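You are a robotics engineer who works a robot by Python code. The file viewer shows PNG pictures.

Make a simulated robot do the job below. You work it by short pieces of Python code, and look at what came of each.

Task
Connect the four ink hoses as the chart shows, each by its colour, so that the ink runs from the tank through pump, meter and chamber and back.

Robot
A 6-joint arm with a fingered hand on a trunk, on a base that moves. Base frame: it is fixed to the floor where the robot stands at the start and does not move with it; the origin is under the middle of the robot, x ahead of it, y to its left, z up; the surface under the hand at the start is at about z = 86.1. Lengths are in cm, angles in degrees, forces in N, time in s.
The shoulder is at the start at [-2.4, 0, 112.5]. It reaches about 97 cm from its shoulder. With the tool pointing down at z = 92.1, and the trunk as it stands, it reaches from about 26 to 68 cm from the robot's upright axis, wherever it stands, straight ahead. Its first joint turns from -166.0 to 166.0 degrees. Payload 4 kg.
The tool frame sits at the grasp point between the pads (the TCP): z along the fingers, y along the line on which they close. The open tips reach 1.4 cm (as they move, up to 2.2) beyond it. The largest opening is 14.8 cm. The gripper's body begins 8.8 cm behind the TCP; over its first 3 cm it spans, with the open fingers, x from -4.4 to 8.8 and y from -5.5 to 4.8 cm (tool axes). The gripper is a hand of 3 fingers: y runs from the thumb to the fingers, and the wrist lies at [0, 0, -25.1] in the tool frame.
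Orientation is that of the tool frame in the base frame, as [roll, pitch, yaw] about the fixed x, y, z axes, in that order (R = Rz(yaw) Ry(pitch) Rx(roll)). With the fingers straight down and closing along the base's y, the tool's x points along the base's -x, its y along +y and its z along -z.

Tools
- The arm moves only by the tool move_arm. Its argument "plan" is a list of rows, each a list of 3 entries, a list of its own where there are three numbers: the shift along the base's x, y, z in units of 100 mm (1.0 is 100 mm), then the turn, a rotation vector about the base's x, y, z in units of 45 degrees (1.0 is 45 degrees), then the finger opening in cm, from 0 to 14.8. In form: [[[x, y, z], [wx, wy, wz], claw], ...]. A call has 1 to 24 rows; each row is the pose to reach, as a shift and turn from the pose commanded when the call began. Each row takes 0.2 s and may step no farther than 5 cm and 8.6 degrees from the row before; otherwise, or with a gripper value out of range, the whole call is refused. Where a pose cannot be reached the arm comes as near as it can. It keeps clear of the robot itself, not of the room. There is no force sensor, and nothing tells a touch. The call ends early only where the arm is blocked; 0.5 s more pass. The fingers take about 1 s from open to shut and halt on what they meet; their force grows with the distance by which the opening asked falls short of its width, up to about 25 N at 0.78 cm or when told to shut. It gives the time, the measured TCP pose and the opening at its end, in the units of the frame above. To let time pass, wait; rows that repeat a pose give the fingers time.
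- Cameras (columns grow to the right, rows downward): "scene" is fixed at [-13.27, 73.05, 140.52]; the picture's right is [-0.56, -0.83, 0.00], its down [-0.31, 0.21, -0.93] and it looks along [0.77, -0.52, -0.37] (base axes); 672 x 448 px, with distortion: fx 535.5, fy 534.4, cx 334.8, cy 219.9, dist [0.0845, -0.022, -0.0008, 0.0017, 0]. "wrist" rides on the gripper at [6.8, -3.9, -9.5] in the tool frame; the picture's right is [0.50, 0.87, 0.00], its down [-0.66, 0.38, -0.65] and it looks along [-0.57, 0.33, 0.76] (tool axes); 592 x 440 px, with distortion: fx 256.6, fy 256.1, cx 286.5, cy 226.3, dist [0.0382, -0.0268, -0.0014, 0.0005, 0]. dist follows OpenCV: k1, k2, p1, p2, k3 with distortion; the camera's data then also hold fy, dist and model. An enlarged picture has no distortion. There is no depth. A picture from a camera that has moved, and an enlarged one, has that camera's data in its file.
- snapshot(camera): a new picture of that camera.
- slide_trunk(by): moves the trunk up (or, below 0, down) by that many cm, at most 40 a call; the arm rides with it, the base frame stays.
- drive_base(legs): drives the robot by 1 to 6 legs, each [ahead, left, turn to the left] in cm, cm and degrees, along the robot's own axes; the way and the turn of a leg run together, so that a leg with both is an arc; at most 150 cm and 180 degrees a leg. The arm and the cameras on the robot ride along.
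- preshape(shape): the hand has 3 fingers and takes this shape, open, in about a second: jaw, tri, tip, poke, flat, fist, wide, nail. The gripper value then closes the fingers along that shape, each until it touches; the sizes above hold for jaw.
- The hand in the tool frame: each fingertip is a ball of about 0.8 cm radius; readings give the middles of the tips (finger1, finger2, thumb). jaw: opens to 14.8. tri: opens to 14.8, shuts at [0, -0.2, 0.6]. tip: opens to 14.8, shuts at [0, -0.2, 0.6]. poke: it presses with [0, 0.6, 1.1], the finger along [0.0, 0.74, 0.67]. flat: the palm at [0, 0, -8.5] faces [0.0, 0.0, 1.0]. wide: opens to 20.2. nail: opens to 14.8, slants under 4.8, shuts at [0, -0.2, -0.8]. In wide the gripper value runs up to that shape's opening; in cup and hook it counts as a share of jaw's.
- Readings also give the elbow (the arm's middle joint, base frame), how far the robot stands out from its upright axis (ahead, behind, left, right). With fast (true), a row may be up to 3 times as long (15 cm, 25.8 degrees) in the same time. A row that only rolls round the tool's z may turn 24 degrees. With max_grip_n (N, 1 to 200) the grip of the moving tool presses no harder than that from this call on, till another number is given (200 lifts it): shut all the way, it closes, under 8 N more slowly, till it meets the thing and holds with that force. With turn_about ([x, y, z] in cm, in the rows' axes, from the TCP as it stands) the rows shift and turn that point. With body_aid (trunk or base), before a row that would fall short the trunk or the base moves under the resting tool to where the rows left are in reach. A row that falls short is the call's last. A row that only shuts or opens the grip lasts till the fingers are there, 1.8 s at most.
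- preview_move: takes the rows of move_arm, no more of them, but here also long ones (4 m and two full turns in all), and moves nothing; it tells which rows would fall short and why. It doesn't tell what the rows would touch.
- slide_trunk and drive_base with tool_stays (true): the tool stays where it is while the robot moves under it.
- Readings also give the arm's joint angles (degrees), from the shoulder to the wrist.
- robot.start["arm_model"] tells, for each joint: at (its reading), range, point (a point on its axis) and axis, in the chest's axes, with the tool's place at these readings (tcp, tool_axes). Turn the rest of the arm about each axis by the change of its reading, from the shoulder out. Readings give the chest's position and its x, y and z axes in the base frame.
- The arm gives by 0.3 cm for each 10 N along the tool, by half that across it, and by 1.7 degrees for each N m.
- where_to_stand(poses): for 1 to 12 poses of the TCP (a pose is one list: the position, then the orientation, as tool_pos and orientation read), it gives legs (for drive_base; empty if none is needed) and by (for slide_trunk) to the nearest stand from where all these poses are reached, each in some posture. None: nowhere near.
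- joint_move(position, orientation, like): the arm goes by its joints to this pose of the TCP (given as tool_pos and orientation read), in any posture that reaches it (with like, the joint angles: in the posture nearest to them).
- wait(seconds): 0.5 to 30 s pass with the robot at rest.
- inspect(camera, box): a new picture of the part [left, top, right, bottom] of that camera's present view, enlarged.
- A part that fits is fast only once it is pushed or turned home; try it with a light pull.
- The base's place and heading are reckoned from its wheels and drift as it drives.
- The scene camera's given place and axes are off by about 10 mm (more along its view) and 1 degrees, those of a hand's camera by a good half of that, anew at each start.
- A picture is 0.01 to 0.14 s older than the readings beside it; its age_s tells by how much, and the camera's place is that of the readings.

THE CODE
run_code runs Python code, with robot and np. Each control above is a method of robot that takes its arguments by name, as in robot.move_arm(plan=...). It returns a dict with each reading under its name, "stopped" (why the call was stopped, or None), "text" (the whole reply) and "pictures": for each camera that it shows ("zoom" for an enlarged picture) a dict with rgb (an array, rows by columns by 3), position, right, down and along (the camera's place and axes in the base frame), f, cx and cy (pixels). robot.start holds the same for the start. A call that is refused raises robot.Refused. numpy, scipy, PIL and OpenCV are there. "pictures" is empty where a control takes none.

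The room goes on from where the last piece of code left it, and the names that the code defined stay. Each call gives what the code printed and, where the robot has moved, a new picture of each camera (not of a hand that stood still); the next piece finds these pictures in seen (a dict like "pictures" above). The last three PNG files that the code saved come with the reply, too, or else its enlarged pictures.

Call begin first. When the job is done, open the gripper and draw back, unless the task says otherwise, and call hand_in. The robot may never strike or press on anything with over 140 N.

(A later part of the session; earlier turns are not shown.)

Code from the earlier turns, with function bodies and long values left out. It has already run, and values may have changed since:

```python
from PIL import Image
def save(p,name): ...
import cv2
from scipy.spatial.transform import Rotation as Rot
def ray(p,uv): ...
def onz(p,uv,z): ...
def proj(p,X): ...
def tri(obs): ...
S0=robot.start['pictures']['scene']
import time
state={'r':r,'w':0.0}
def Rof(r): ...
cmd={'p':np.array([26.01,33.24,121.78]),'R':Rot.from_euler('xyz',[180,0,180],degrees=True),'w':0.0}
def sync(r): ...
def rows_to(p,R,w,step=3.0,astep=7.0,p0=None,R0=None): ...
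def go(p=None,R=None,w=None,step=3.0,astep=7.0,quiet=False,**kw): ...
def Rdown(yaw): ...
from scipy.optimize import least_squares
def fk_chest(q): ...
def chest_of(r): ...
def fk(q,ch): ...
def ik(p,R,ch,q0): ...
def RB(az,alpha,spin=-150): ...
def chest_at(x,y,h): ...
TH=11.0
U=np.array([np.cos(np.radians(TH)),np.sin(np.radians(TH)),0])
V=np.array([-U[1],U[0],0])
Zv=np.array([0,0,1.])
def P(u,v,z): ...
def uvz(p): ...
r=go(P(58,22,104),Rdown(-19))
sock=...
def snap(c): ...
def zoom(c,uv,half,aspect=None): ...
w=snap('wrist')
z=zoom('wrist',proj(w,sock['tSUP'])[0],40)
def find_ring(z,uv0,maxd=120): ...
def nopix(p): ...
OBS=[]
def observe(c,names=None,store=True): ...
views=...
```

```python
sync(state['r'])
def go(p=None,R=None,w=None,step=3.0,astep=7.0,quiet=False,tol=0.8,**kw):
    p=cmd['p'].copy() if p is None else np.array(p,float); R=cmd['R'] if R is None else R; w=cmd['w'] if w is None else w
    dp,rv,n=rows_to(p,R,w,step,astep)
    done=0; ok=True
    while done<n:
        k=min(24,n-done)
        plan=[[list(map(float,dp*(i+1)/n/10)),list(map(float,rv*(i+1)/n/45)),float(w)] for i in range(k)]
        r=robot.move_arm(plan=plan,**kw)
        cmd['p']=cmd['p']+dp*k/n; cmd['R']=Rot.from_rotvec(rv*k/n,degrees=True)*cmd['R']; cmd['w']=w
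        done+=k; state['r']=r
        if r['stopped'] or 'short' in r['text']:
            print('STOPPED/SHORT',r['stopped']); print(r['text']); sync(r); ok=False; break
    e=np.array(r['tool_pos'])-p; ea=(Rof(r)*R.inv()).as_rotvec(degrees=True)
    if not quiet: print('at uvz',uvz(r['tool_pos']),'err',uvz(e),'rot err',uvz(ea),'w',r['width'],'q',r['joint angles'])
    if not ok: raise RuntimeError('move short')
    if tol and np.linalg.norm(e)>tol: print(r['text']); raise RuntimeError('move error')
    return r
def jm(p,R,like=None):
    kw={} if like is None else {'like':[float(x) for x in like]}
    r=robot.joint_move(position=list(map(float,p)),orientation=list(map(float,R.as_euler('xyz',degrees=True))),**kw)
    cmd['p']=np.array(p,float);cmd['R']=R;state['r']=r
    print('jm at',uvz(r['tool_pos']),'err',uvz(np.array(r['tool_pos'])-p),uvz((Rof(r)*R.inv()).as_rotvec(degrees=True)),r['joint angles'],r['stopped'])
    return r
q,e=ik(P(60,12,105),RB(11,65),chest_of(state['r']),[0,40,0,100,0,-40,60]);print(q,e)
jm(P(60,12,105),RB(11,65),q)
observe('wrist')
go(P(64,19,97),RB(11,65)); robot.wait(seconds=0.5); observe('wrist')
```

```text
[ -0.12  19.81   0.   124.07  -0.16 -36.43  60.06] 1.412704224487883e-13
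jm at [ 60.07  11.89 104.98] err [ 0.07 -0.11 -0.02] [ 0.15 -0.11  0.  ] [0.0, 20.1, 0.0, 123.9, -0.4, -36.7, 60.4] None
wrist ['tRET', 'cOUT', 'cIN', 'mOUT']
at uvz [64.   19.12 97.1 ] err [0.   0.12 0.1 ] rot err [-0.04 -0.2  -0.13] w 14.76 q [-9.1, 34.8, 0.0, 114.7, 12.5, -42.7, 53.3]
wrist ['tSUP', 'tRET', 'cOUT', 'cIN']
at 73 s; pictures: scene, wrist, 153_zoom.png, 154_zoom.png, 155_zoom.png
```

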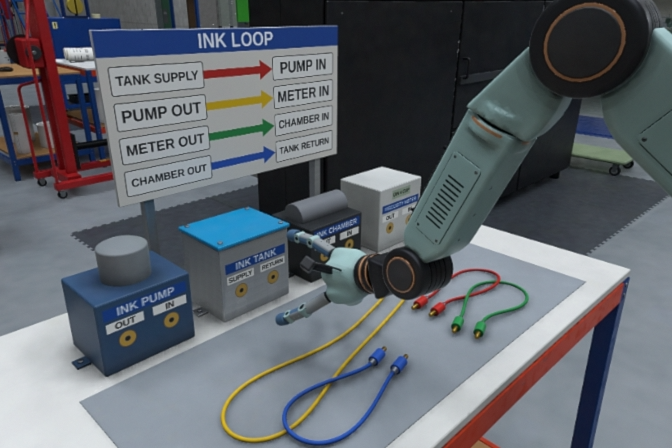

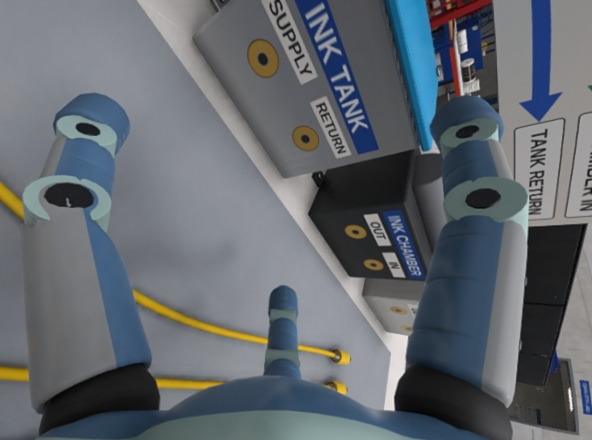

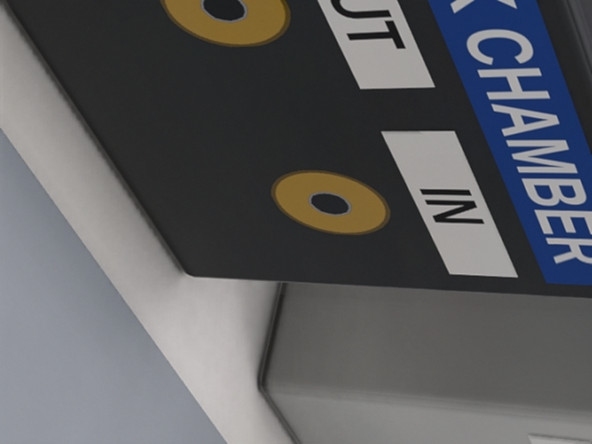

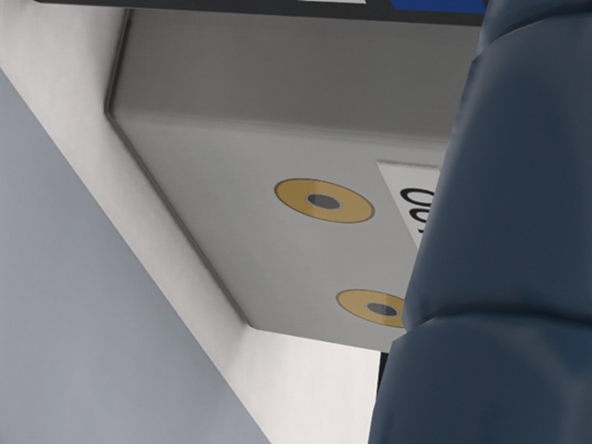

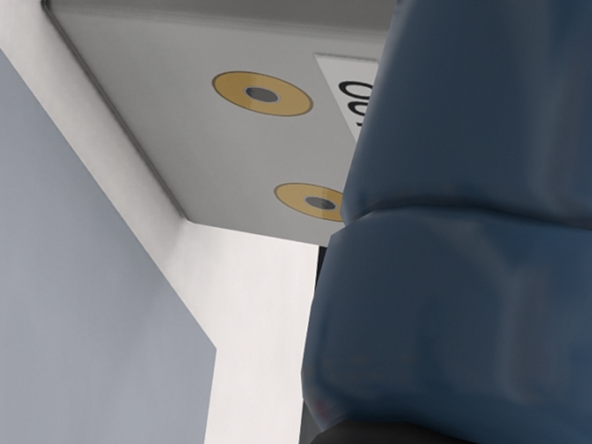

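```python
for u,v,zz,R in [(64,33,98,RB(11,68)),(64,45,98,RB(11,70)),(62,40,99,RB(31,70,-120)),(64,20,99,RB(11,68,-100)),(66,2,98,RB(11,68)),(66,-10,98,RB(11,68)),(65,-22,98,RB(11,70)),(64,-20,99,RB(11,70,-110)),(62,-5,102,RB(11,65))]:
    go(P(u,v,zz),R); robot.wait(seconds=0.5); observe('wrist')
go(P(55,-12,108),RB(11,65)); observe('scene')
```

```text
at uvz [63.98 32.91 98.06] err [-0.02 -0.09  0.06] rot err [ 0.02  0.24 -0.23] w 14.76 q [-25.5, 38.5, 0.0, 106.9, 35.9, -45.2, 39.9]
wrist ['pIN', 'tSUP', 'tRET', 'cOUT', 'cIN']
at uvz [63.96 45.14 98.02] err [-0.04  0.14  0.02] rot err [-0.02  0.11 -0.04] w 14.76 q [-37.0, 46.0, 0.0, 92.9, 52.7, -47.4, 27.6]
wrist ['pOUT', 'pIN', 'tSUP', 'tRET', 'cOUT']
at uvz [62.   40.04 98.94] err [-0.    0.04 -0.06] rot err [-0.22 -0.03  0.17] w 14.76 q [-24.7, 37.2, 0.0, 109.7, 7.3, -44.2, 23.1]
wrist ['pOUT', 'pIN', 'tSUP', 'tRET']
at uvz [64.01 19.95 99.06] err [ 0.01 -0.05  0.06] rot err [ 0.04  0.09 -0.01] w 14.76 q [-10.2, 33.3, 0.0, 115.3, 13.8, -44.8, 2.7]
wrist ['tSUP', 'tRET', 'cOUT', 'cIN', 'mOUT', 'mIN']
at uvz [66.05  1.98 98.12] err [ 0.05 -0.02  0.12] rot err [-0.03  0.35  0.25] w 14.76 q [12.2, 36.6, 0.0, 110.1, -18.1, -43.0, 70.2]
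wrist ['cOUT', 'cIN', 'mOUT']
at uvz [ 65.94 -10.09  98.2 ] err [-0.06 -0.09  0.2 ] rot err [ 0.29 -0.08  0.11] w 14.76 q [25.5, 40.7, 0.0, 101.6, -38.3, -43.1, 83.3]
wrist ['cIN', 'mOUT', 'mIN']
at uvz [ 64.96 -21.96  97.94] err [-0.04  0.04 -0.06] rot err [0.08 0.46 0.25] w 14.76 q [36.9, 47.4, 0.0, 89.3, -55.2, -46.1, 95.3]
wrist ['mOUT', 'mIN']
at uvz [ 63.91 -19.93  99.03] err [-0.09  0.07  0.03] rot err [-0.15 -0.05 -0.13] w 14.76 q [35.8, 44.1, 0.0, 94.8, -51.6, -46.9, 51.7]
wrist ['mOUT', 'mIN']
at uvz [ 61.96  -4.92 102.01] err [-0.04  0.08  0.01] rot err [ 0.35 -0.18  0.08] w 14.76 q [21.8, 29.3, 0.0, 113.6, -34.5, -39.5, 81.2]
wrist ['cOUT', 'cIN', 'mOUT', 'mIN']
at uvz [ 54.95 -11.88 107.97] err [-0.05  0.12 -0.03] rot err [ 0.27 -0.12  0.28] w 14.76 q [34.9, 19.9, 0.0, 118.6, -55.3, -42.3, 94.9]
scene ['pOUT', 'pIN', 'tSUP', 'tRET', 'cOUT', 'cIN', 'mOUT']
at 93 s; pictures: scene, wrist, 234_zoom.png, 235_zoom.png, 236_zoom.png
```

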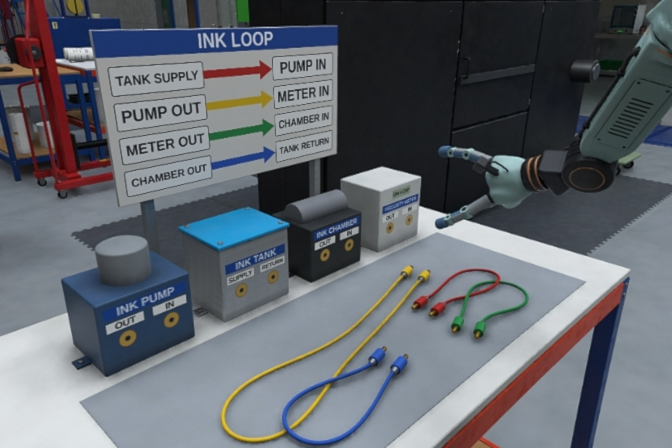

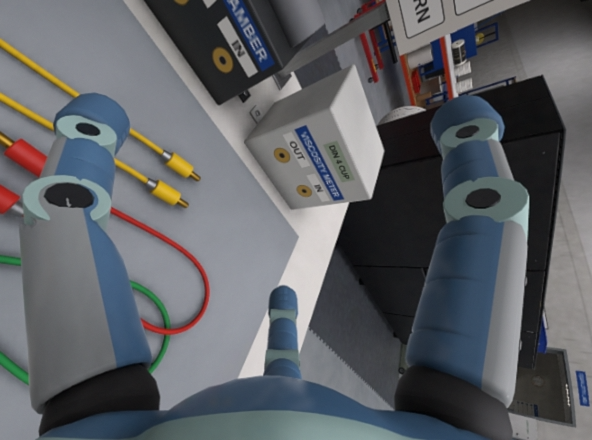

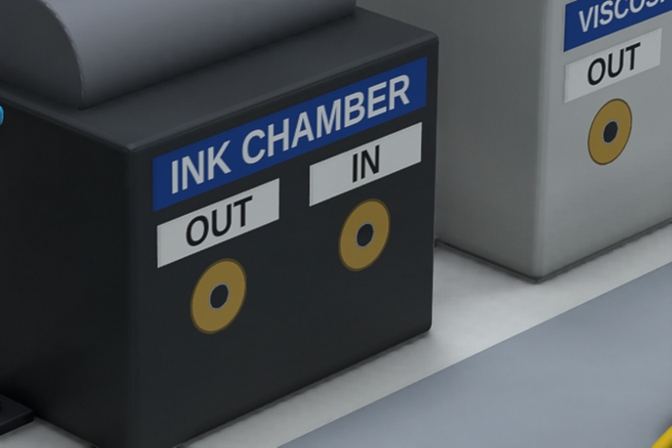

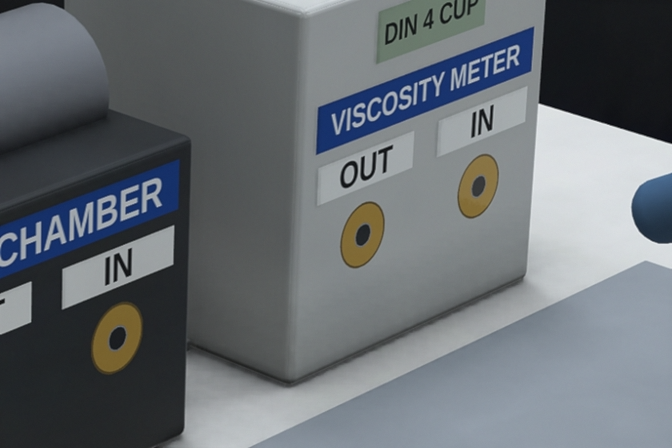

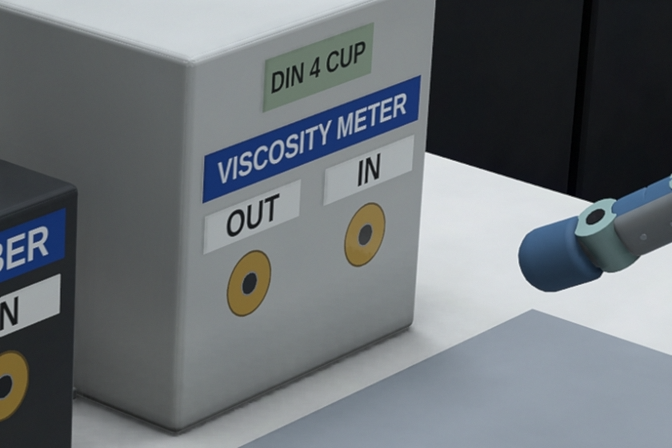

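```python
names=list(sock)
CAL={'wrist':np.zeros(6),'scene':np.zeros(6)}
def corr(p,c):
    B=np.stack([p['right'],p['down'],p['along']],1)
    u_,s_,vt=np.linalg.svd(B);B=u_@vt
    q=dict(p); q['position']=np.array(p['position'])+B@c[:3]
    B2=B@Rot.from_rotvec(c[3:],degrees=True).as_matrix()
    q['right'],q['down'],q['along']=B2.T
    return q
def C(p,c): return corr(p,CAL[c])
def res(x,obs):
    out=[]
    for c,k,z,f in obs:
        cc=x[:6] if c=='wrist' else x[6:12]
        X=x[12+3*names.index(k):15+3*names.index(k)]
        q=corr(z,cc); d=(X-q['position'])@q['along']
        out.append((proj(q,X)[0]-f)*d/z['f'])
    return np.r_[np.concatenate(out),x[:3]*0.03,x[3:6]*0.03,x[6:9]*0.02,x[9:12]*0.02]
x0=np.r_[np.zeros(12),np.concatenate([sock[k] for k in names])]
s=least_squares(res,x0,args=(OBS,),loss='soft_l1',f_scale=0.08)
print(s.x[:12]); e=res(s.x,OBS)[:-12].reshape(-1,2); print('rms',np.sqrt((e**2).mean()),len(e))
for i,k in enumerate(names): print(k,uvz(s.x[12+3*i:15+3*i]))
last=None
for o,ee in zip(OBS,e): 
    key=tuple(o[2]['position'])
    if key!=last: print(); print(uvz(key),end=' ')
    last=key; print(o[1],ee,end=' ')
```

```text
[ 0.11  0.48 -0.58  0.14  0.36 -0.09 -0.39 -0.2   0.28  0.6  -0.25  0.01]
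rms 0.055152266028791995 86
pOUT [77.32 45.78 91.42]
pIN [77.39 38.18 91.4 ]
tSUP [77.47 23.79 91.43]
tRET [77.51 16.21 91.43]
cOUT [77.61  1.82 91.42]
cIN [77.67 -5.78 91.38]
mOUT [ 77.77 -20.17  91.36]
mIN [ 77.79 -27.75  91.4 ]

[ 50.14  22.11 113.28] pIN [ 0.   -0.06] tSUP [ 0.05 -0.05] tRET [ 0.07 -0.06] cOUT [ 0.11 -0.07] 
[ 52.2   40.09 111.33] pOUT [0.06 0.01] pIN [0.04 0.02] tSUP [-0.01  0.05] 
[ 51.39  35.87 113.27] pOUT [-0.06  0.03] pIN [-0.09  0.03] 
[ 51.24  34.16 115.28] pIN [0.01 0.01] tSUP [0.01 0.03] tRET [0.   0.03] cOUT [-0.02  0.03] cIN [-0.03  0.01] 
[ 52.34   8.16 111.47] tSUP [-0.05 -0.12] tRET [-0.05 -0.11] cOUT [-0.06 -0.1 ] cIN [-0.08 -0.12] 
[ 50.16  -1.94 113.39] tRET [0.01 0.03] cOUT [0.01 0.03] cIN [-0.    0.02] mOUT [-0.01  0.04] 
[ 51.84 -20.16 111.41] cIN [0.03 0.06] mOUT [0.04 0.07] mIN [0.03 0.08] 
[ 51.62 -23.21 113.47] tSUP [-0.06 -0.03] tRET [-0.03 -0.02] cOUT [-0.02 -0.  ] cIN [-0.01 -0.02] mOUT [ 0. -0.] 
[ 51.89  -3.16 113.43] cIN [ 0.03 -0.01] mOUT [ 0.03 -0.02] 
[ 37.08   6.67 121.38] tSUP [ 0.06 -0.05] tRET [ 0.05 -0.04] cOUT [ 0.01 -0.01] cIN [-0.02 -0.02] mOUT [-0.06  0.01] 
[ 53.03  18.87 112.2 ] tRET [0.14 0.01] cOUT [0.16 0.05] cIN [0.15 0.07] mOUT [0.16 0.07] 
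[ 56.85  25.86 104.45] tSUP [-0.   -0.08] tRET [-0.03 -0.08] cOUT [-0.08 -0.08] cIN [-0.12 -0.08] 
[ 56.57  39.8  105.06] pIN [ 0.05 -0.05] tSUP [ 0.07 -0.04] tRET [ 0.07 -0.02] cOUT [ 0.05 -0.01] cIN [0. 0.] 
[ 56.49  51.85 104.91] pOUT [-0.09  0.07] pIN [-0.1   0.08] tSUP [-0.06  0.1 ] tRET [-0.06  0.11] cOUT [-0.08  0.12] 
[ 50.79  44.39 102.13] pOUT [0.03 0.  ] pIN [0.01 0.01] tSUP [0.03 0.01] tRET [0.02 0.  ] 
[ 54.25  27.45 100.06] tSUP [0.02 0.04] tRET [0.03 0.03] cOUT [0.02 0.02] cIN [-0.    0.01] mOUT [ 0.03 -0.01] mIN [0.02 0.  ] 
[ 58.67   8.77 105.11] cOUT [-0.01 -0.07] cIN [-0.03 -0.03] mOUT [-0.07 -0.03] 
[ 58.67  -3.21 105.13] cIN [-0.01 -0.01] mOUT [-0.02  0.02] mIN [0.01 0.04] 
[ 57.35 -15.13 104.95] mOUT [-0.15  0.03] mIN [-0.13  0.01] 
[ 54.68 -12.16 100.86] mOUT [-0.04  0.04] mIN [-0.04  0.09] 
[ 54.85   1.9  109.48] cOUT [ 0.05 -0.02] cIN [ 0.03 -0.03] mOUT [-0.01 -0.08] mIN [ 0.01 -0.08] 
[  0.91  74.24 140.52] pOUT [0.01 0.01] pIN [0.   0.02] tSUP [-0.   -0.02] tRET [-0.01 -0.02] cOUT [ 0.   -0.01] cIN [-0.01  0.02] mOUT [0.01 0.01]
at 93 s; pictures: none, as the robot has not moved
```

```python
CAL['wrist']=s.x[:6].copy();CAL['scene']=s.x[6:12].copy()
for i,k in enumerate(names): sock[k]=s.x[12+3*i:15+3*i].copy()
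print(uvz(onz(C(S0,'scene'),[(408,271),(424,275),(421,302),(438,308),(457,324),(479,329),(378,355),(400,364)],87.1)))
go(P(52,10,110),RB(11,65))
q,e=ik(P(45,16,104),Rdown(-19),chest_of(state['r']),[0,30,0,80,0,70,-60]);print(q,e)
jm(P(45,16,104),Rdown(-19),q)
PV=[]
for u,v,zz,R in [(45,16,96,Rdown(-19)),(45,18,96,Rdown(-70)),(45,14,96,Rdown(40))]:
    go(P(u,v,zz),R); robot.wait(seconds=0.5)
    w=C(snap('wrist'),'wrist'); X=P(46,16.8,87.1)
    z=zoom('wrist',proj(w,X)[0],70); PV.append(z); save(z,'v%d.png'%len(PV))
```

```text
[[ 65.35 -11.69  87.1 ]
 [ 61.74 -12.62  87.1 ]
 [ 55.23  -2.8   87.1 ]
 [ 51.58  -3.28  87.1 ]
 [ 45.91  -1.05  87.1 ]
 [ 42.27  -2.45  87.1 ]
 [ 49.78  16.35  87.1 ]
 [ 45.7   15.65  87.1 ]]
at uvz [ 52.12   9.94 109.9 ] err [ 0.12 -0.06 -0.1 ] rot err [-0.05 -0.05 -0.08] w 14.76 q [3.8, 5.1, 0.0, 136.9, -6.5, -34.7, 64.2]
[ -5.11  15.01   0.   102.44  -0.8   55.04 -54.71] 1.8385118459513785e-12
jm at [ 44.94  15.97 104.03] err [-0.06 -0.03  0.03] [-0.04  0.14  0.2 ] [-5.1, 15.2, 0.0, 102.1, -0.9, 55.2, -54.7] None
at uvz [45.05 16.01 95.9 ] err [ 0.05  0.01 -0.1 ] rot err [-0.12  0.19  0.  ] w 14.76 q [-5.0, 22.1, 0.0, 106.5, -1.1, 44.0, -54.4]
at uvz [44.93 17.97 96.05] err [-0.07 -0.03  0.05] rot err [ 0.05 -0.3  -0.  ] w 14.76 q [-7.3, 22.2, 0.0, 106.4, -1.3, 43.8, -1.1]
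at uvz [44.97 14.   96.  ] err [-0.03 -0.    0.  ] rot err [ 0.08  0.27 -0.1 ] w 14.76 q [-2.5, 22.0, 0.0, 106.6, -0.3, 44.2, -116.4]
at 106 s; pictures: scene, wrist, v1.png, v2.png, v3.png
```

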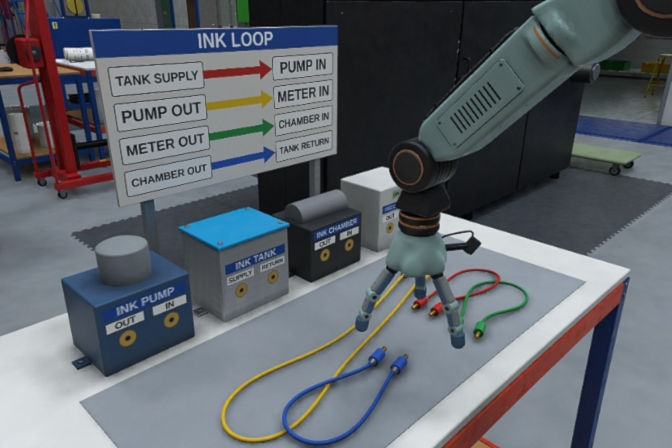

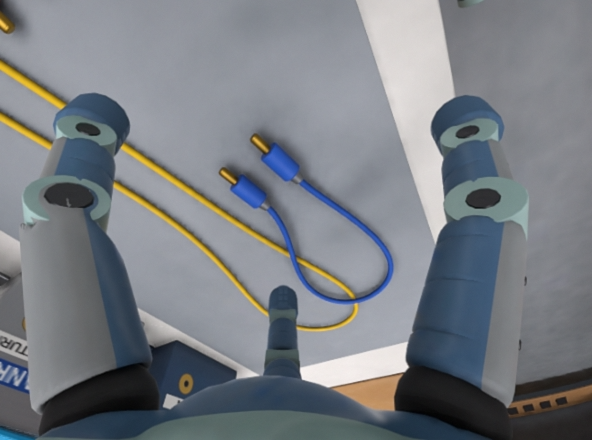

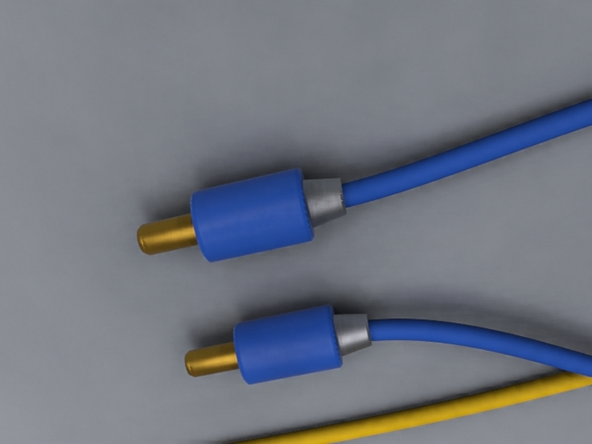

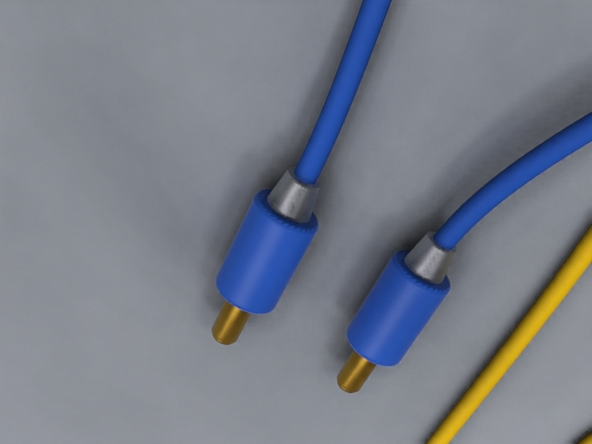

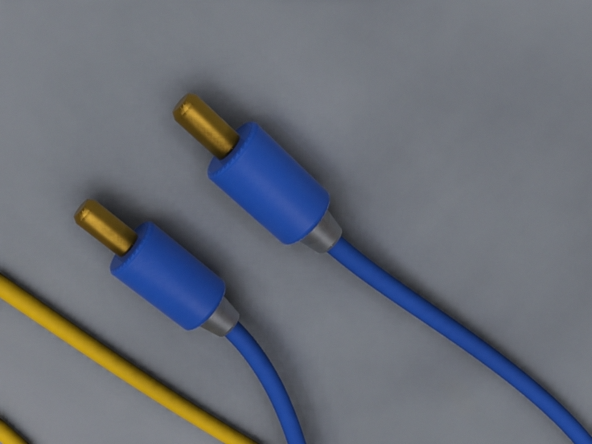

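```python
DIM={'Rb':1.0,'Lb':3.0,'Rp':0.42,'Lp':1.6}
def masks(im,col):
    hsv=cv2.cvtColor(cv2.GaussianBlur(im,(3,3),0),cv2.COLOR_RGB2HSV).astype(int);H,S,Vv=hsv[...,0],hsv[...,1],hsv[...,2]
    br=(H>10)&(H<30)&(S>90)&(Vv>30)
    if col=='blue': m=(H>107)&(H<122)&(S>135)&(Vv>50)
    if col=='red': m=((H<7)|(H>170))&(S>110)&(Vv>40)
    if col=='green': m=(H>55)&(H<88)&(S>110)&(Vv>30)
    if col=='yellow': m=br
    return m,br
def sd_cyl(a,rho,a0,a1,R,rr):
    x=np.abs(a-(a0+a1)/2)-((a1-a0)/2-rr);y=rho-(R-rr)
    return np.minimum(np.maximum(x,y),0)+np.hypot(np.maximum(x,0),np.maximum(y,0))-rr
TS=np.linspace(-4,4,161)
def raysd(o,v,F,d,D):
    t0=np.einsum('ij,ij->i',(F-0.7*d)-o,v)
    X=o[:,None,:]+v[:,None,:]*(t0[:,None]+TS)[...,None]-F
    a=X@d;rho=np.sqrt(np.maximum((X*X).sum(-1)-a*a,0))
    return sd_cyl(a,rho,-D['Lb'],0,D['Rb'],0.15).min(1),sd_cyl(a,rho,-0.5,D['Lp'],D['Rp'],0.25).min(1)
def contour(m):
    m=cv2.morphologyEx(m.astype(np.uint8),cv2.MORPH_CLOSE,np.ones((3,3),np.uint8))
    m2=cv2.resize(m,None,fx=2,fy=2,interpolation=cv2.INTER_NEAREST)
    cs,_=cv2.findContours(m2,cv2.RETR_EXTERNAL,cv2.CHAIN_APPROX_NONE)
    cs=[c[:,0,:] for c in cs if cv2.contourArea(c)>120]
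    if not cs: return np.zeros((0,2))
    c=(np.concatenate(cs)+0.5)/2-0.5
    k=(c[:,0]>1)&(c[:,1]>1)&(c[:,0]<m.shape[1]-2)&(c[:,1]<m.shape[0]-2)
    return c[k]
def dirof(az,el): return np.array([np.cos(np.radians(az))*np.cos(np.radians(el)),np.sin(np.radians(az))*np.cos(np.radians(el)),np.sin(np.radians(el))])
def fitplug(views,col,F0,d0,dims=False,scales=(0.5,0.2,0.08,0.03),zfix=None,gate=0.9):
    F=np.array(F0,float);d=np.array(d0,float);d/=np.linalg.norm(d);D=dict(DIM)
    data=[]
    for p in views:
        m,br=masks(p['rgb'],col)
        for kind,mm in ([(2,m)] if col=='yellow' else [(0,m),(1,br)]):
            c=contour(mm)
            if len(c): 
                dist=np.linalg.norm(F-p['position']); stp=max(1,int(p['f']/dist*0.15)); c=c[::stp]
                data.append((np.repeat(p['position'][None],len(c),0),ray(p,c),np.full(len(c),kind)))
    o=np.concatenate([x[0] for x in data]);v=np.concatenate([x[1] for x in data]);kind=np.concatenate([x[2] for x in data])
    def rs(F,d,D,k):
        b,pn=raysd(o[k],v[k],F,d,D); kk=kind[k]
        return np.where(kk==0,b,np.where(kk==1,pn,np.minimum(b,pn)))
    for sc in scales:
        k=np.abs(rs(F,d,D,np.arange(len(o))))<min(gate,sc*4)
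        e1=np.cross(d,[0.1,0.2,1]);e1/=np.linalg.norm(e1);e2=np.cross(d,e1)
        def unpack(x):
            dd=d+e1*x[3]/3+e2*x[4]/3;dd/=np.linalg.norm(dd);DD=dict(D)
            if dims and sc<0.3:
                for i,n in enumerate(DD): DD[n]=D[n]+x[5+i]
            return F+x[:3],dd,DD
        def f(x):
            a=unpack(x);r_=rs(*a,k); r_=np.sign(r_)*sc*np.sqrt(np.log1p((r_/sc)**2))
            ex=[] if zfix is None else [(a[0][2]-zfix)*5,a[1][2]*10]
            return np.r_[r_,x*0.02,ex]
        sol=least_squares(f,np.zeros(9 if dims else 5),diff_step=None,x_scale=1.0,max_nfev=25,jac=lambda x:np.stack([(f(x+e*0.004)-f(x-e*0.004))/0.008 for e in np.eye(len(x))],1))
        F,d,D=unpack(sol.x)
    r_=rs(F,d,D,np.arange(len(o)));inl=np.abs(r_)<0.06
    return F,d,D,(int(inl.sum()),round(float(np.sqrt((r_[inl]**2).mean())),3))
def drawplug(p,F,d,im=None,colr=(255,255,255)):
    im=p['rgb'].copy() if im is None else im
    e1=np.cross(d,[0.1,0.2,1]);e1/=np.linalg.norm(e1);e2=np.cross(d,e1);t=np.linspace(0,2*np.pi,40)
    for a0,a1,R in[(-DIM['Lb'],0,DIM['Rb']),(0,DIM['Lp'],DIM['Rp'])]:
        X=np.concatenate([F+d*a+R*(np.outer(np.cos(t),e1)+np.outer(np.sin(t),e2)) for a in(a0,a1)])
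        h=cv2.convexHull((proj(p,X)*16).astype(np.int32))
        cv2.polylines(im,[h],True,colr,1,cv2.LINE_AA,4)
    return im
def azel(d): return round(float(np.degrees(np.arctan2(d[1],d[0]))),1),round(float(np.degrees(np.arcsin(d[2]))),1)
Vs=[C(z,'wrist') for z in PV]
PL={}
for name,tips,backs in [('b1',[(140,241),(224,333),(183,103)],[(345,193),(306,180),(335,243)]),('b2',[(187,364),(349,383),(83,207)],[(370,329),(443,245),(231,330)])]:
    T,e=tri(list(zip(Vs,tips)));B,e2=tri(list(zip(Vs,backs)));d=(T-B)/np.linalg.norm(T-B)
    print(uvz(T),uvz(B),np.linalg.norm(T-B))
    t=time.time();F,d,D,inf=fitplug(Vs,'blue',T-1.5*d,d,dims=True);print(uvz(F),azel(d),D,inf,time.time()-t);PL[name]=(F,d)
for i,p in enumerate(Vs): Image.fromarray(drawplug(p,*PL['b2'],drawplug(p,*PL['b1']))).save('v%d.png'%i)
```

```text
[46.7  12.74 86.82] [45.38 17.86 87.14] 5.304470485680043
[46.23 14.33 86.98] (-66.0, 1.0) {'Rb': np.float64(0.8601175046423523), 'Lb': np.float64(3.693801332936733), 'Rp': np.float64(0.3457656990484106), 'Lp': np.float64(1.7448639540853346)} (341, 0.018) 23.843649864196777
[50.59 13.64 86.81] [49.25 18.76 87.21] 5.3075888389140475
[50.07 15.24 86.97] (-66.1, 1.1) {'Rb': np.float64(0.8523214263817898), 'Lb': np.float64(3.6916970089419143), 'Rp': np.float64(0.3457449598886635), 'Lp': np.float64(1.7482232191009435)} (312, 0.02) 21.443281173706055
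at 106 s; pictures: v0.png, v1.png, v2.png
```

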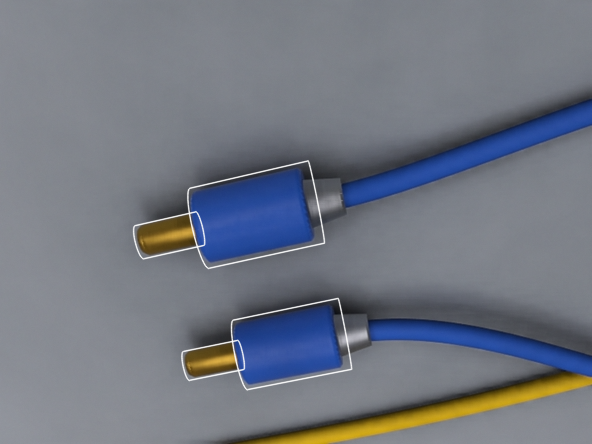

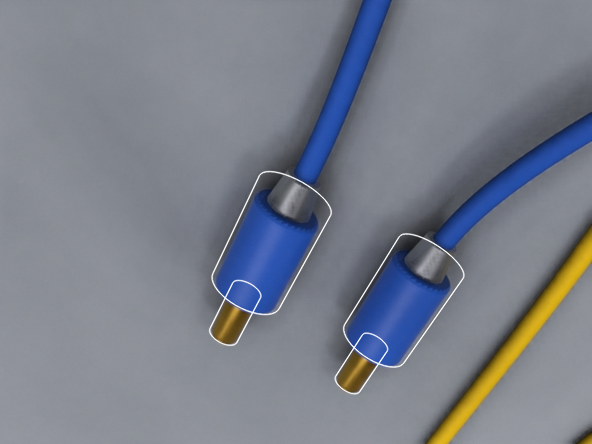

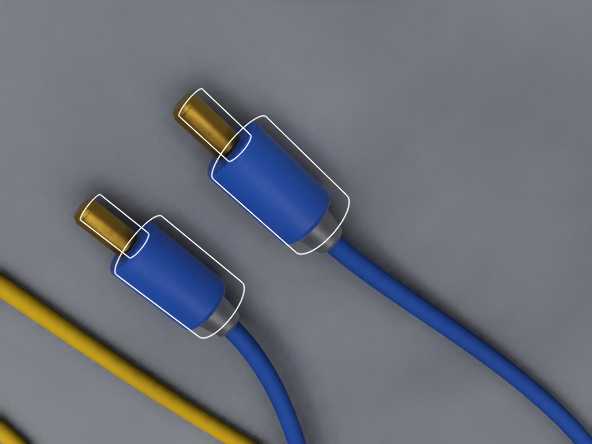

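```python
def raysd(o,v,F,d,D):
    t0=np.einsum('ij,ij->i',F-o,v); X0=o+v*t0[:,None]-F
    a0=X0@d;av=v@d;n0=(X0*X0).sum(1)
    N=len(o)
    c=np.array([[-D['Lb']/2],[(D['Lp']-0.5)/2]]);rr=np.array([[0.15],[0.25]]);hl=np.array([[D['Lb']/2],[(D['Lp']+0.5)/2]])-rr;R=np.array([[D['Rb']],[D['Rp']]])-rr
    def f(t):
        a=a0+av*t;rho=np.sqrt(np.maximum(n0+t*t-a*a,0));x=np.abs(a-c)-hl;y=rho-R
        return np.minimum(np.maximum(x,y),0)+np.sqrt(np.maximum(x,0)**2+np.maximum(y,0)**2)-rr
    t=np.zeros((2,N));h=2.0
    for i in range(10):
        t=t+np.where(f(t+0.002)<f(t-0.002),h,-h);h/=2
    r=f(t);return r[0],r[1]
DIM.update(Rb=0.87,Lb=2.65,Rp=0.36,Lp=1.7)
for name in PL:
    t=time.time();F,d,D,inf=fitplug(Vs,'blue',*PL[name],dims=True,scales=(0.15,0.08,0.05));print(uvz(F),azel(d),D,inf,time.time()-t);PL[name]=(F,d)
    for p in Vs:
        F,d,D,inf=fitplug([p],'blue',*PL[name],dims=True,scales=(0.1,0.04),zfix=86.98);print('   ',uvz(F),azel(d),np.array(list(D.values())),inf)
```

```text
[46.23 14.32 86.99] (-65.5, -0.5) {'Rb': np.float64(0.8583582541409756), 'Lb': np.float64(2.685422242669667), 'Rp': np.float64(0.3457039736281492), 'Lp': np.float64(1.7376027388659132)} (362, 0.024) 1.5155949592590332
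    [46.21 14.34 86.98] (-65.9, 0.1) [0.86 2.7  0.36 1.6 ] (213, 0.013)
    [46.26 14.18 86.98] (-65.8, 0.0) [0.85 2.76 0.34 1.62] (172, 0.011)
    [46.43 14.22 86.98] (-65.9, -0.0) [0.87 2.77 0.37 1.61] (207, 0.013)
[50.09 15.14 86.99] (-64.9, -1.4) {'Rb': np.float64(0.8489953097660466), 'Lb': np.float64(2.7762651072428195), 'Rp': np.float64(0.35160883982969054), 'Lp': np.float64(1.6517637573646935)} (331, 0.024) 1.843080997467041
    [50.04 15.25 86.98] (-65.9, 0.1) [0.86 2.7  0.36 1.6 ] (185, 0.013)
    [50.11 15.09 86.98] (-65.7, 0.0) [0.85 2.76 0.35 1.61] (163, 0.011)
    [50.29 15.15 86.98] (-65.9, -0.0) [0.86 2.76 0.37 1.62] (191, 0.013)
at 106 s; pictures: none, as the robot has not moved
```

```python
DIM.update(Rb=0.86,Lb=2.72,Rp=0.355,Lp=1.61)
PL['b1']=(P(46.28,14.25,86.98),dirof(-65.9,0));PL['b2']=(P(50.13,15.17,86.98),dirof(-65.9,0))
def Apose(F,d,yaw,z=87.6):
    R=Rdown(yaw); c=F-1.35*d+R.apply([0,0.45,0]); c[2]=z; return c,R
def look(X,name='',half_s=40,half_w=75):
    w=C(snap('wrist'),'wrist');zw=zoom('wrist',proj(w,X)[0],half_w);save(zw,name+'w.png')
    zs=zoom('scene',proj(C(S0,'scene'),X)[0],half_s);save(zs,name+'s.png')
    return C(zw,'wrist'),C(zs,'scene')
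c,R=Apose(*PL['b1'],-66)
go(c+[0,0,6],R,w=4.8); r=go(w=4.8); print(r['fingertips'])
go(c+[0,0,2.2],step=1.5)
look(c);
```

```text
at uvz [46.55 15.71 93.67] err [0.14 0.04 0.07] rot err [-0.22  0.05 -0.1 ] w 4.9 q [-4.5, 26.0, 0.0, 104.2, -1.2, 42.4, -7.9]
at uvz [46.55 15.71 93.67] err [0.14 0.04 0.07] rot err [-0.22  0.05 -0.  ] w 4.9 q [-4.5, 26.0, 0.0, 104.2, -1.1, 42.3, -8.0]
[[2.7, 1.44, 0.58], [-2.8, 1.61, 0.62], [-0.05, -3.21, 0.46]]
at uvz [46.43 15.69 89.86] err [0.01 0.02 0.06] rot err [-0.22  0.05 -0.  ] w 4.91 q [-4.4, 30.2, 0.0, 104.8, -1.2, 37.6, -7.9]
at 110 s; pictures: scene, wrist, w.png, s.png
```

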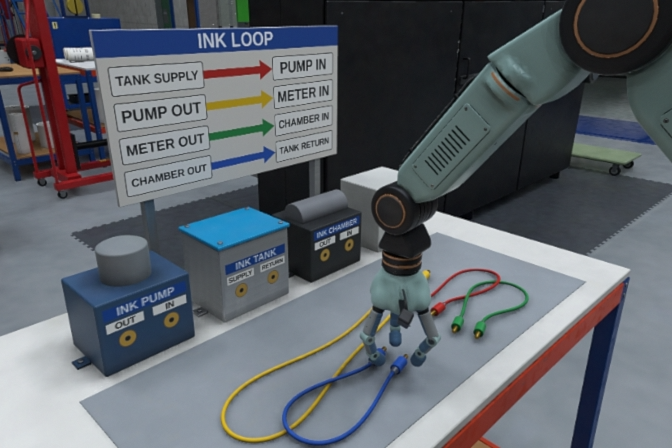

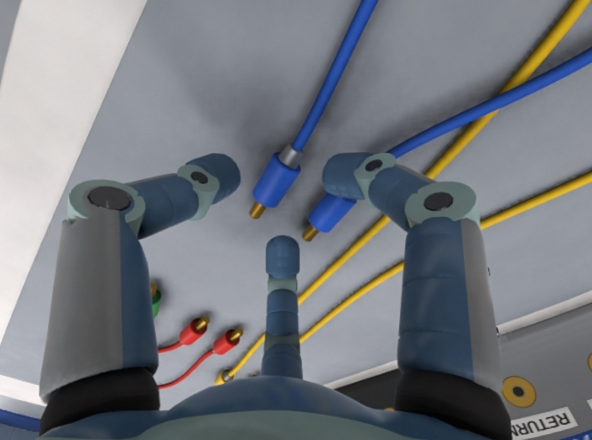

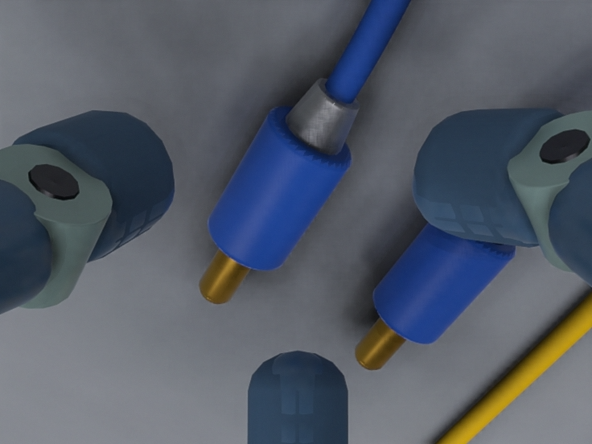

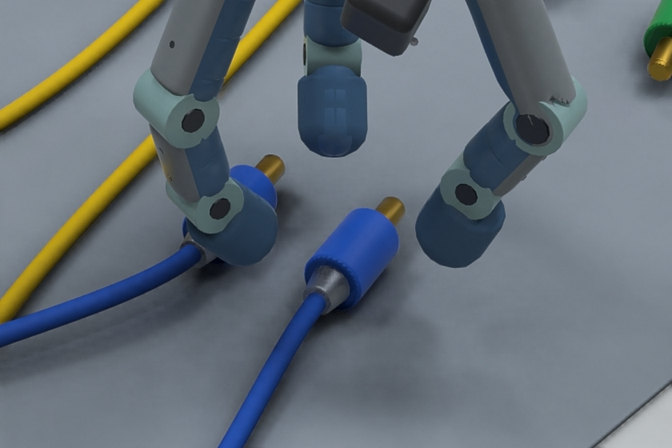

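```python
def tipsW(r): return Rof(r).apply(np.array(r['fingertips']))+np.array(r['tool_pos'])
def drawtips(p,r,im=None,rad=0.8):
    im=p['rgb'].copy() if im is None else im
    g=np.random.RandomState(0).randn(400,3);g/=np.linalg.norm(g,axis=1,keepdims=True)
    for T in tipsW(r):
        h=cv2.convexHull((proj(p,T+rad*g)*16).astype(np.int32));cv2.polylines(im,[h],True,(255,255,0),1,cv2.LINE_AA,4)
    return im
r=go(c+[0,0,0.15],step=0.8); print(r['fingertips'])
zw,zs=look(c)
Image.fromarray(drawplug(zw,*PL['b1'],drawtips(zw,r))).save('w.png');Image.fromarray(drawplug(zs,*PL['b1'],drawtips(zs,r))).save('s.png')
```

```text
at uvz [46.38 15.63 87.75] err [-0.03 -0.04  0.  ] rot err [-0.26  0.25  0.1 ] w 4.91 q [-4.4, 32.4, 0.0, 105.0, -1.3, 35.2, -7.8]
[[2.7, 1.44, 0.58], [-2.8, 1.61, 0.62], [-0.05, -3.21, 0.46]]
at 111 s; pictures: scene, wrist, w.png, s.png
```

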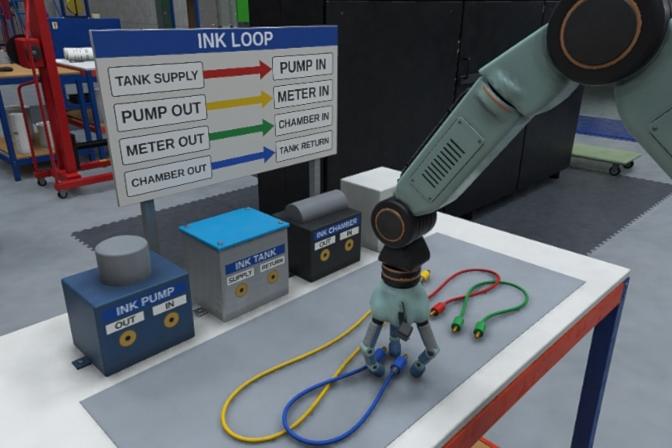

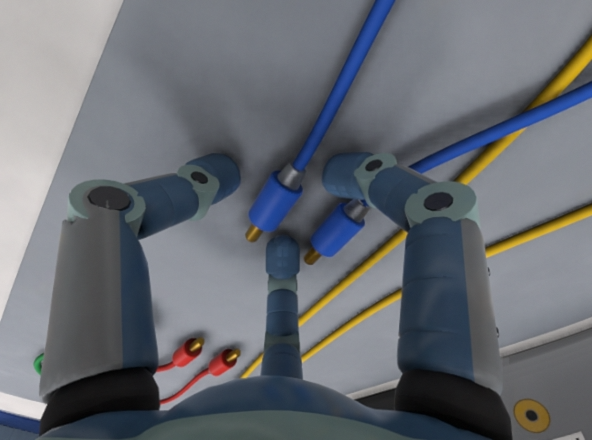

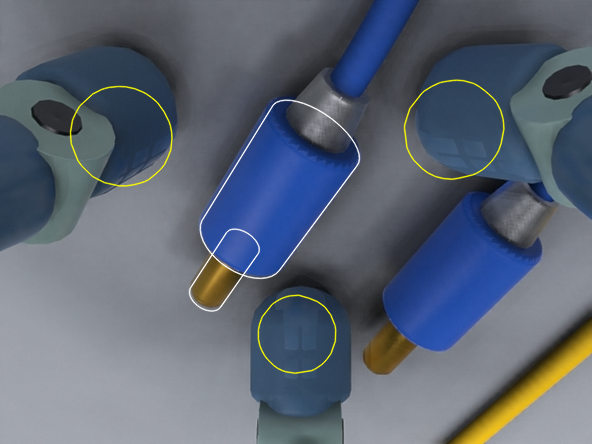

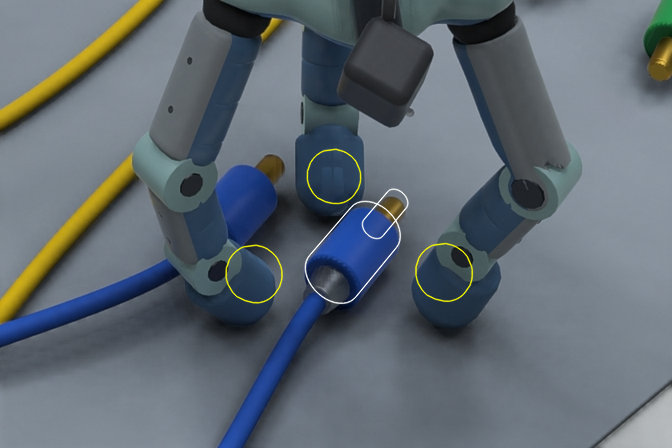

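```python
r=go(c+[0,0,0.0],step=0.8); print(r['fingertips'])
r=go(w=0,max_grip_n=8); print(r['fingertips'])
zw,zs=look(c,'1')
r=go(c+[0,0,2.0],step=0.7); print(r['fingertips'])
zw,zs=look(c+[0,0,2],'2')
```

```text
at uvz [46.38 15.64 87.7 ] err [-0.04 -0.03  0.1 ] rot err [-0.14  0.17 -0.  ] w 4.9 q [-4.4, 32.5, 0.0, 105.0, -1.3, 35.0, -7.9]
[[2.69, 1.5, 0.41], [-2.8, 1.61, 0.62], [-0.05, -3.21, 0.46]]
at uvz [46.5  15.76 87.74] err [0.09 0.09 0.14] rot err [-0.07 -0.12  0.1 ] w 2.42 q [-4.4, 32.4, 0.0, 105.0, -1.0, 35.0, -8.1]
[[1.69, 1.0, 0.75], [-1.83, 1.18, 0.48], [0.02, -1.97, 0.59]]
at uvz [46.42 15.72 89.69] err [0.01 0.05 0.09] rot err [-0.19 -0.05  0.1 ] w 2.21 q [-4.5, 30.2, 0.0, 105.0, -1.3, 37.3, -7.9]
[[1.17, 0.82, 0.51], [-1.18, 0.74, 0.36], [0.02, -1.97, 0.59]]
at 115 s; pictures: scene, wrist, 1s.png, 2w.png, 2s.png
```

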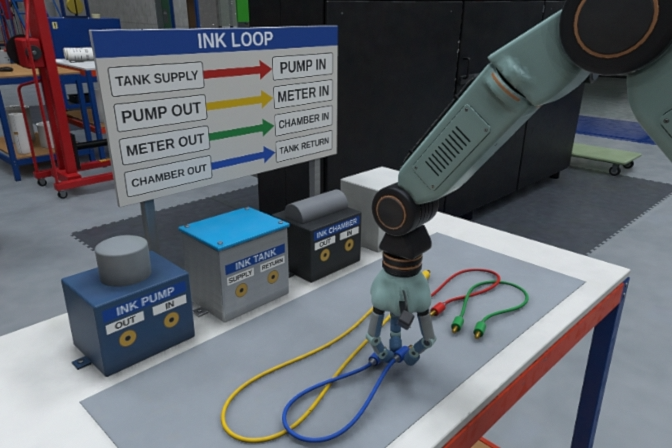

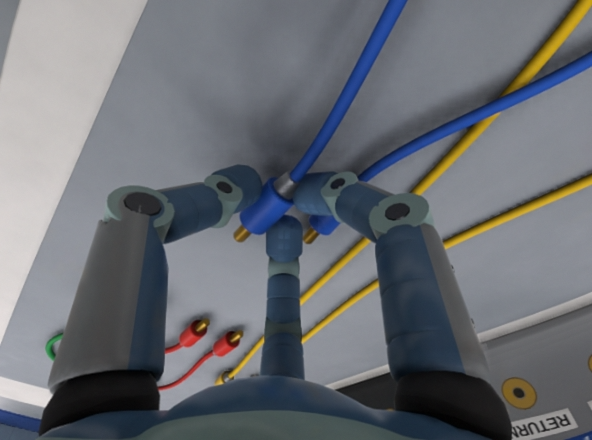

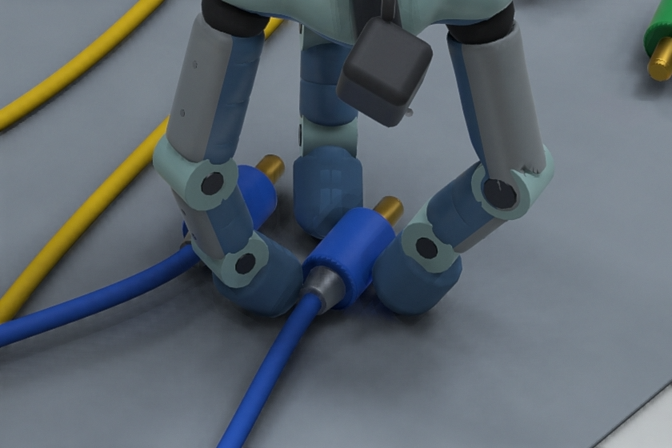

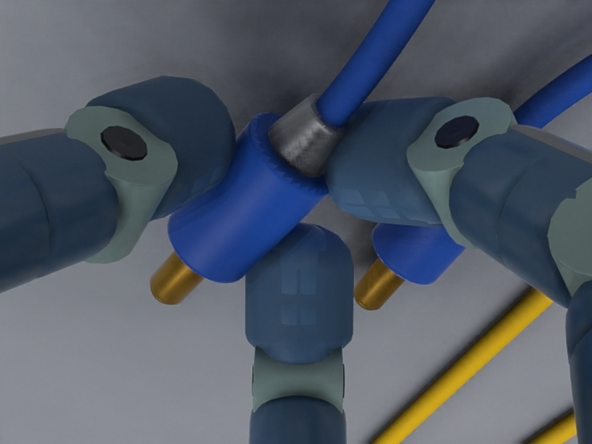

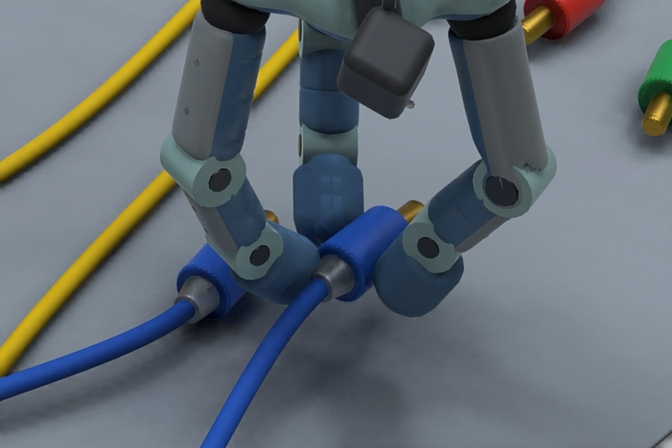

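```python
# refine scene calibration with off-line points
zs0=robot.inspect(camera='scene',box=[330,320,430,387])['pictures']['zoom']
zsA=dict(zs0)
im1=np.array(Image.open('1s.png'))
F2,d2,_,inf=fitplug([zw,zs],'blue',c+[0,0,1.5]+1.5*PL['b1'][1],dirof(-80,0),scales=(0.4,0.2,0.1));print(uvz(F2),azel(d2),inf)
Image.fromarray(drawplug(zw,F2,d2)).save('w.png');Image.fromarray(drawplug(zs,F2,d2)).save('s.png')
r=robot.wait(seconds=2);print(r['width'],r['fingertips'])
```

```text
[45.43 14.96 90.03] (-80.1, 12.6) (136, 0.033)
2.21 [[1.17, 0.82, 0.51], [-1.26, 0.83, 0.44], [0.02, -1.97, 0.59]]
at 117 s; pictures: scene, wrist, w.png, s.png
```

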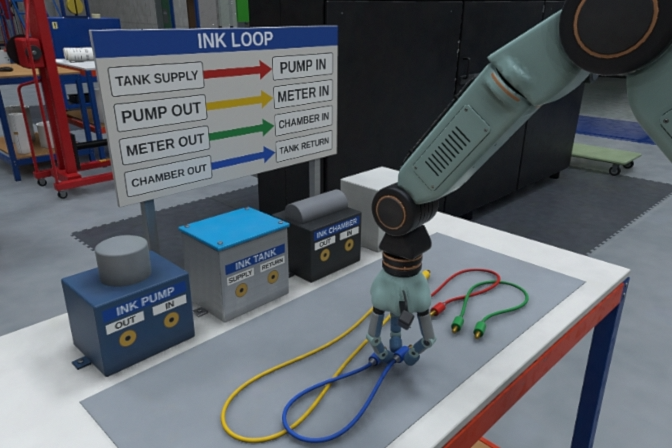

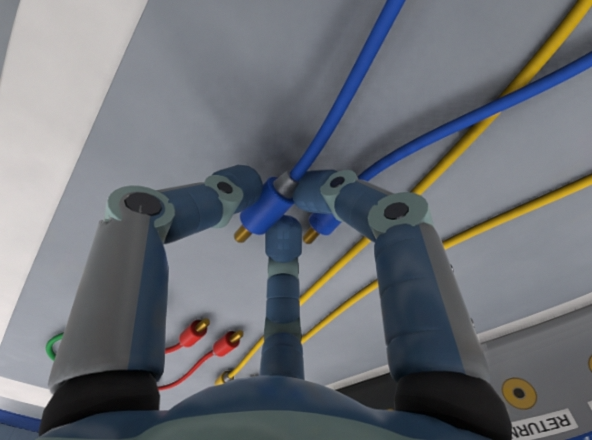

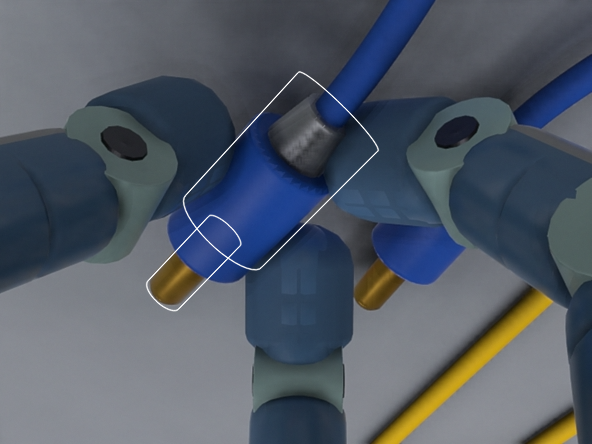

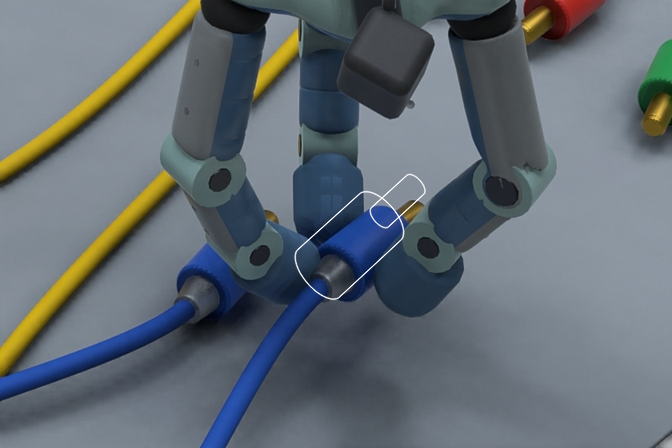

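```python
def upsample(p,uv,half,k=5):
    # undistorted, enlarged crop of a stored picture
    n=ray(p,uv)[0];x=n@p['right']/(n@p['along']);y=n@p['down']/(n@p['along'])
    f=p['f']*k;N=2*half*k
    q={a:p[a] for a in('position','right','down','along')};q.update(f=f,cx=N/2-x*f,cy=N/2-y*f)
    K=np.array([[p['f'],0,p['cx']],[0,p.get('fy',p['f']),p['cy']],[0,0,1]]);K2=np.array([[f,0,q['cx']],[0,f,q['cy']],[0,0,1]])
    m1,m2=cv2.initUndistortRectifyMap(K,np.array(p.get('dist',np.zeros(5))),None,K2,(N,N),cv2.CV_32FC1)
    q['rgb']=cv2.remap(p['rgb'],m1,m2,cv2.INTER_CUBIC);return q
SOBS=[(o[2],sock[o[1]],o[3],1.0) for o in OBS if o[0]=='scene']
up=upsample(S0,(390,360),30)
for k in('b1','b2'):
    F,d,_,inf=fitplug([C(up,'scene')],'blue',*PL[k],zfix=86.98,scales=(0.4,0.2,0.1,0.05));print(uvz(F),uvz(PL[k][0]),azel(d),inf)
    SOBS.append((nopix(up),PL[k][0]-d,proj(C(up,'scene'),F-d)[0],0.5))
def calscene():
    def f(x): 
        return np.r_[np.concatenate([(proj(corr(z,x),X)[0]-uv)*np.linalg.norm(X-z['position'])/z['f']*wt for z,X,uv,wt in SOBS]),x*0.01]
    so=least_squares(f,CAL['scene']);CAL['scene']=so.x;print(so.x,so.fun[:-6].reshape(-1,2).T)
calscene()
zw,zs=look(c+[0,0,2])
F2,d2,_,inf=fitplug([zw,zs],'blue',P(45.5,14.3,89.2),dirof(-80,0),scales=(0.4,0.2,0.1,0.05));print(uvz(F2),azel(d2),inf)
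Image.fromarray(drawplug(zw,F2,d2)).save('w.png');Image.fromarray(drawplug(zs,F2,d2,drawtips(zs,state['r']))).save('s.png')
```

```text
[46.23 14.55 86.98] [46.28 14.25 86.98] (-63.3, -0.1) (86, 0.034)
[50.13 15.44 86.98] [50.13 15.17 86.98] (-62.9, -0.0) (83, 0.031)
[-0.23 -0.86  0.13  0.28 -0.34 -0.21] [[ 0.02  0.   -0.02 -0.02 -0.01 -0.01  0.03  0.    0.02]
 [-0.    0.02 -0.02 -0.01 -0.01  0.02  0.   -0.    0.01]]
[45.64 14.38 89.54] (-76.0, 4.2) (142, 0.031)
at 117 s; pictures: w.png, s.png
```

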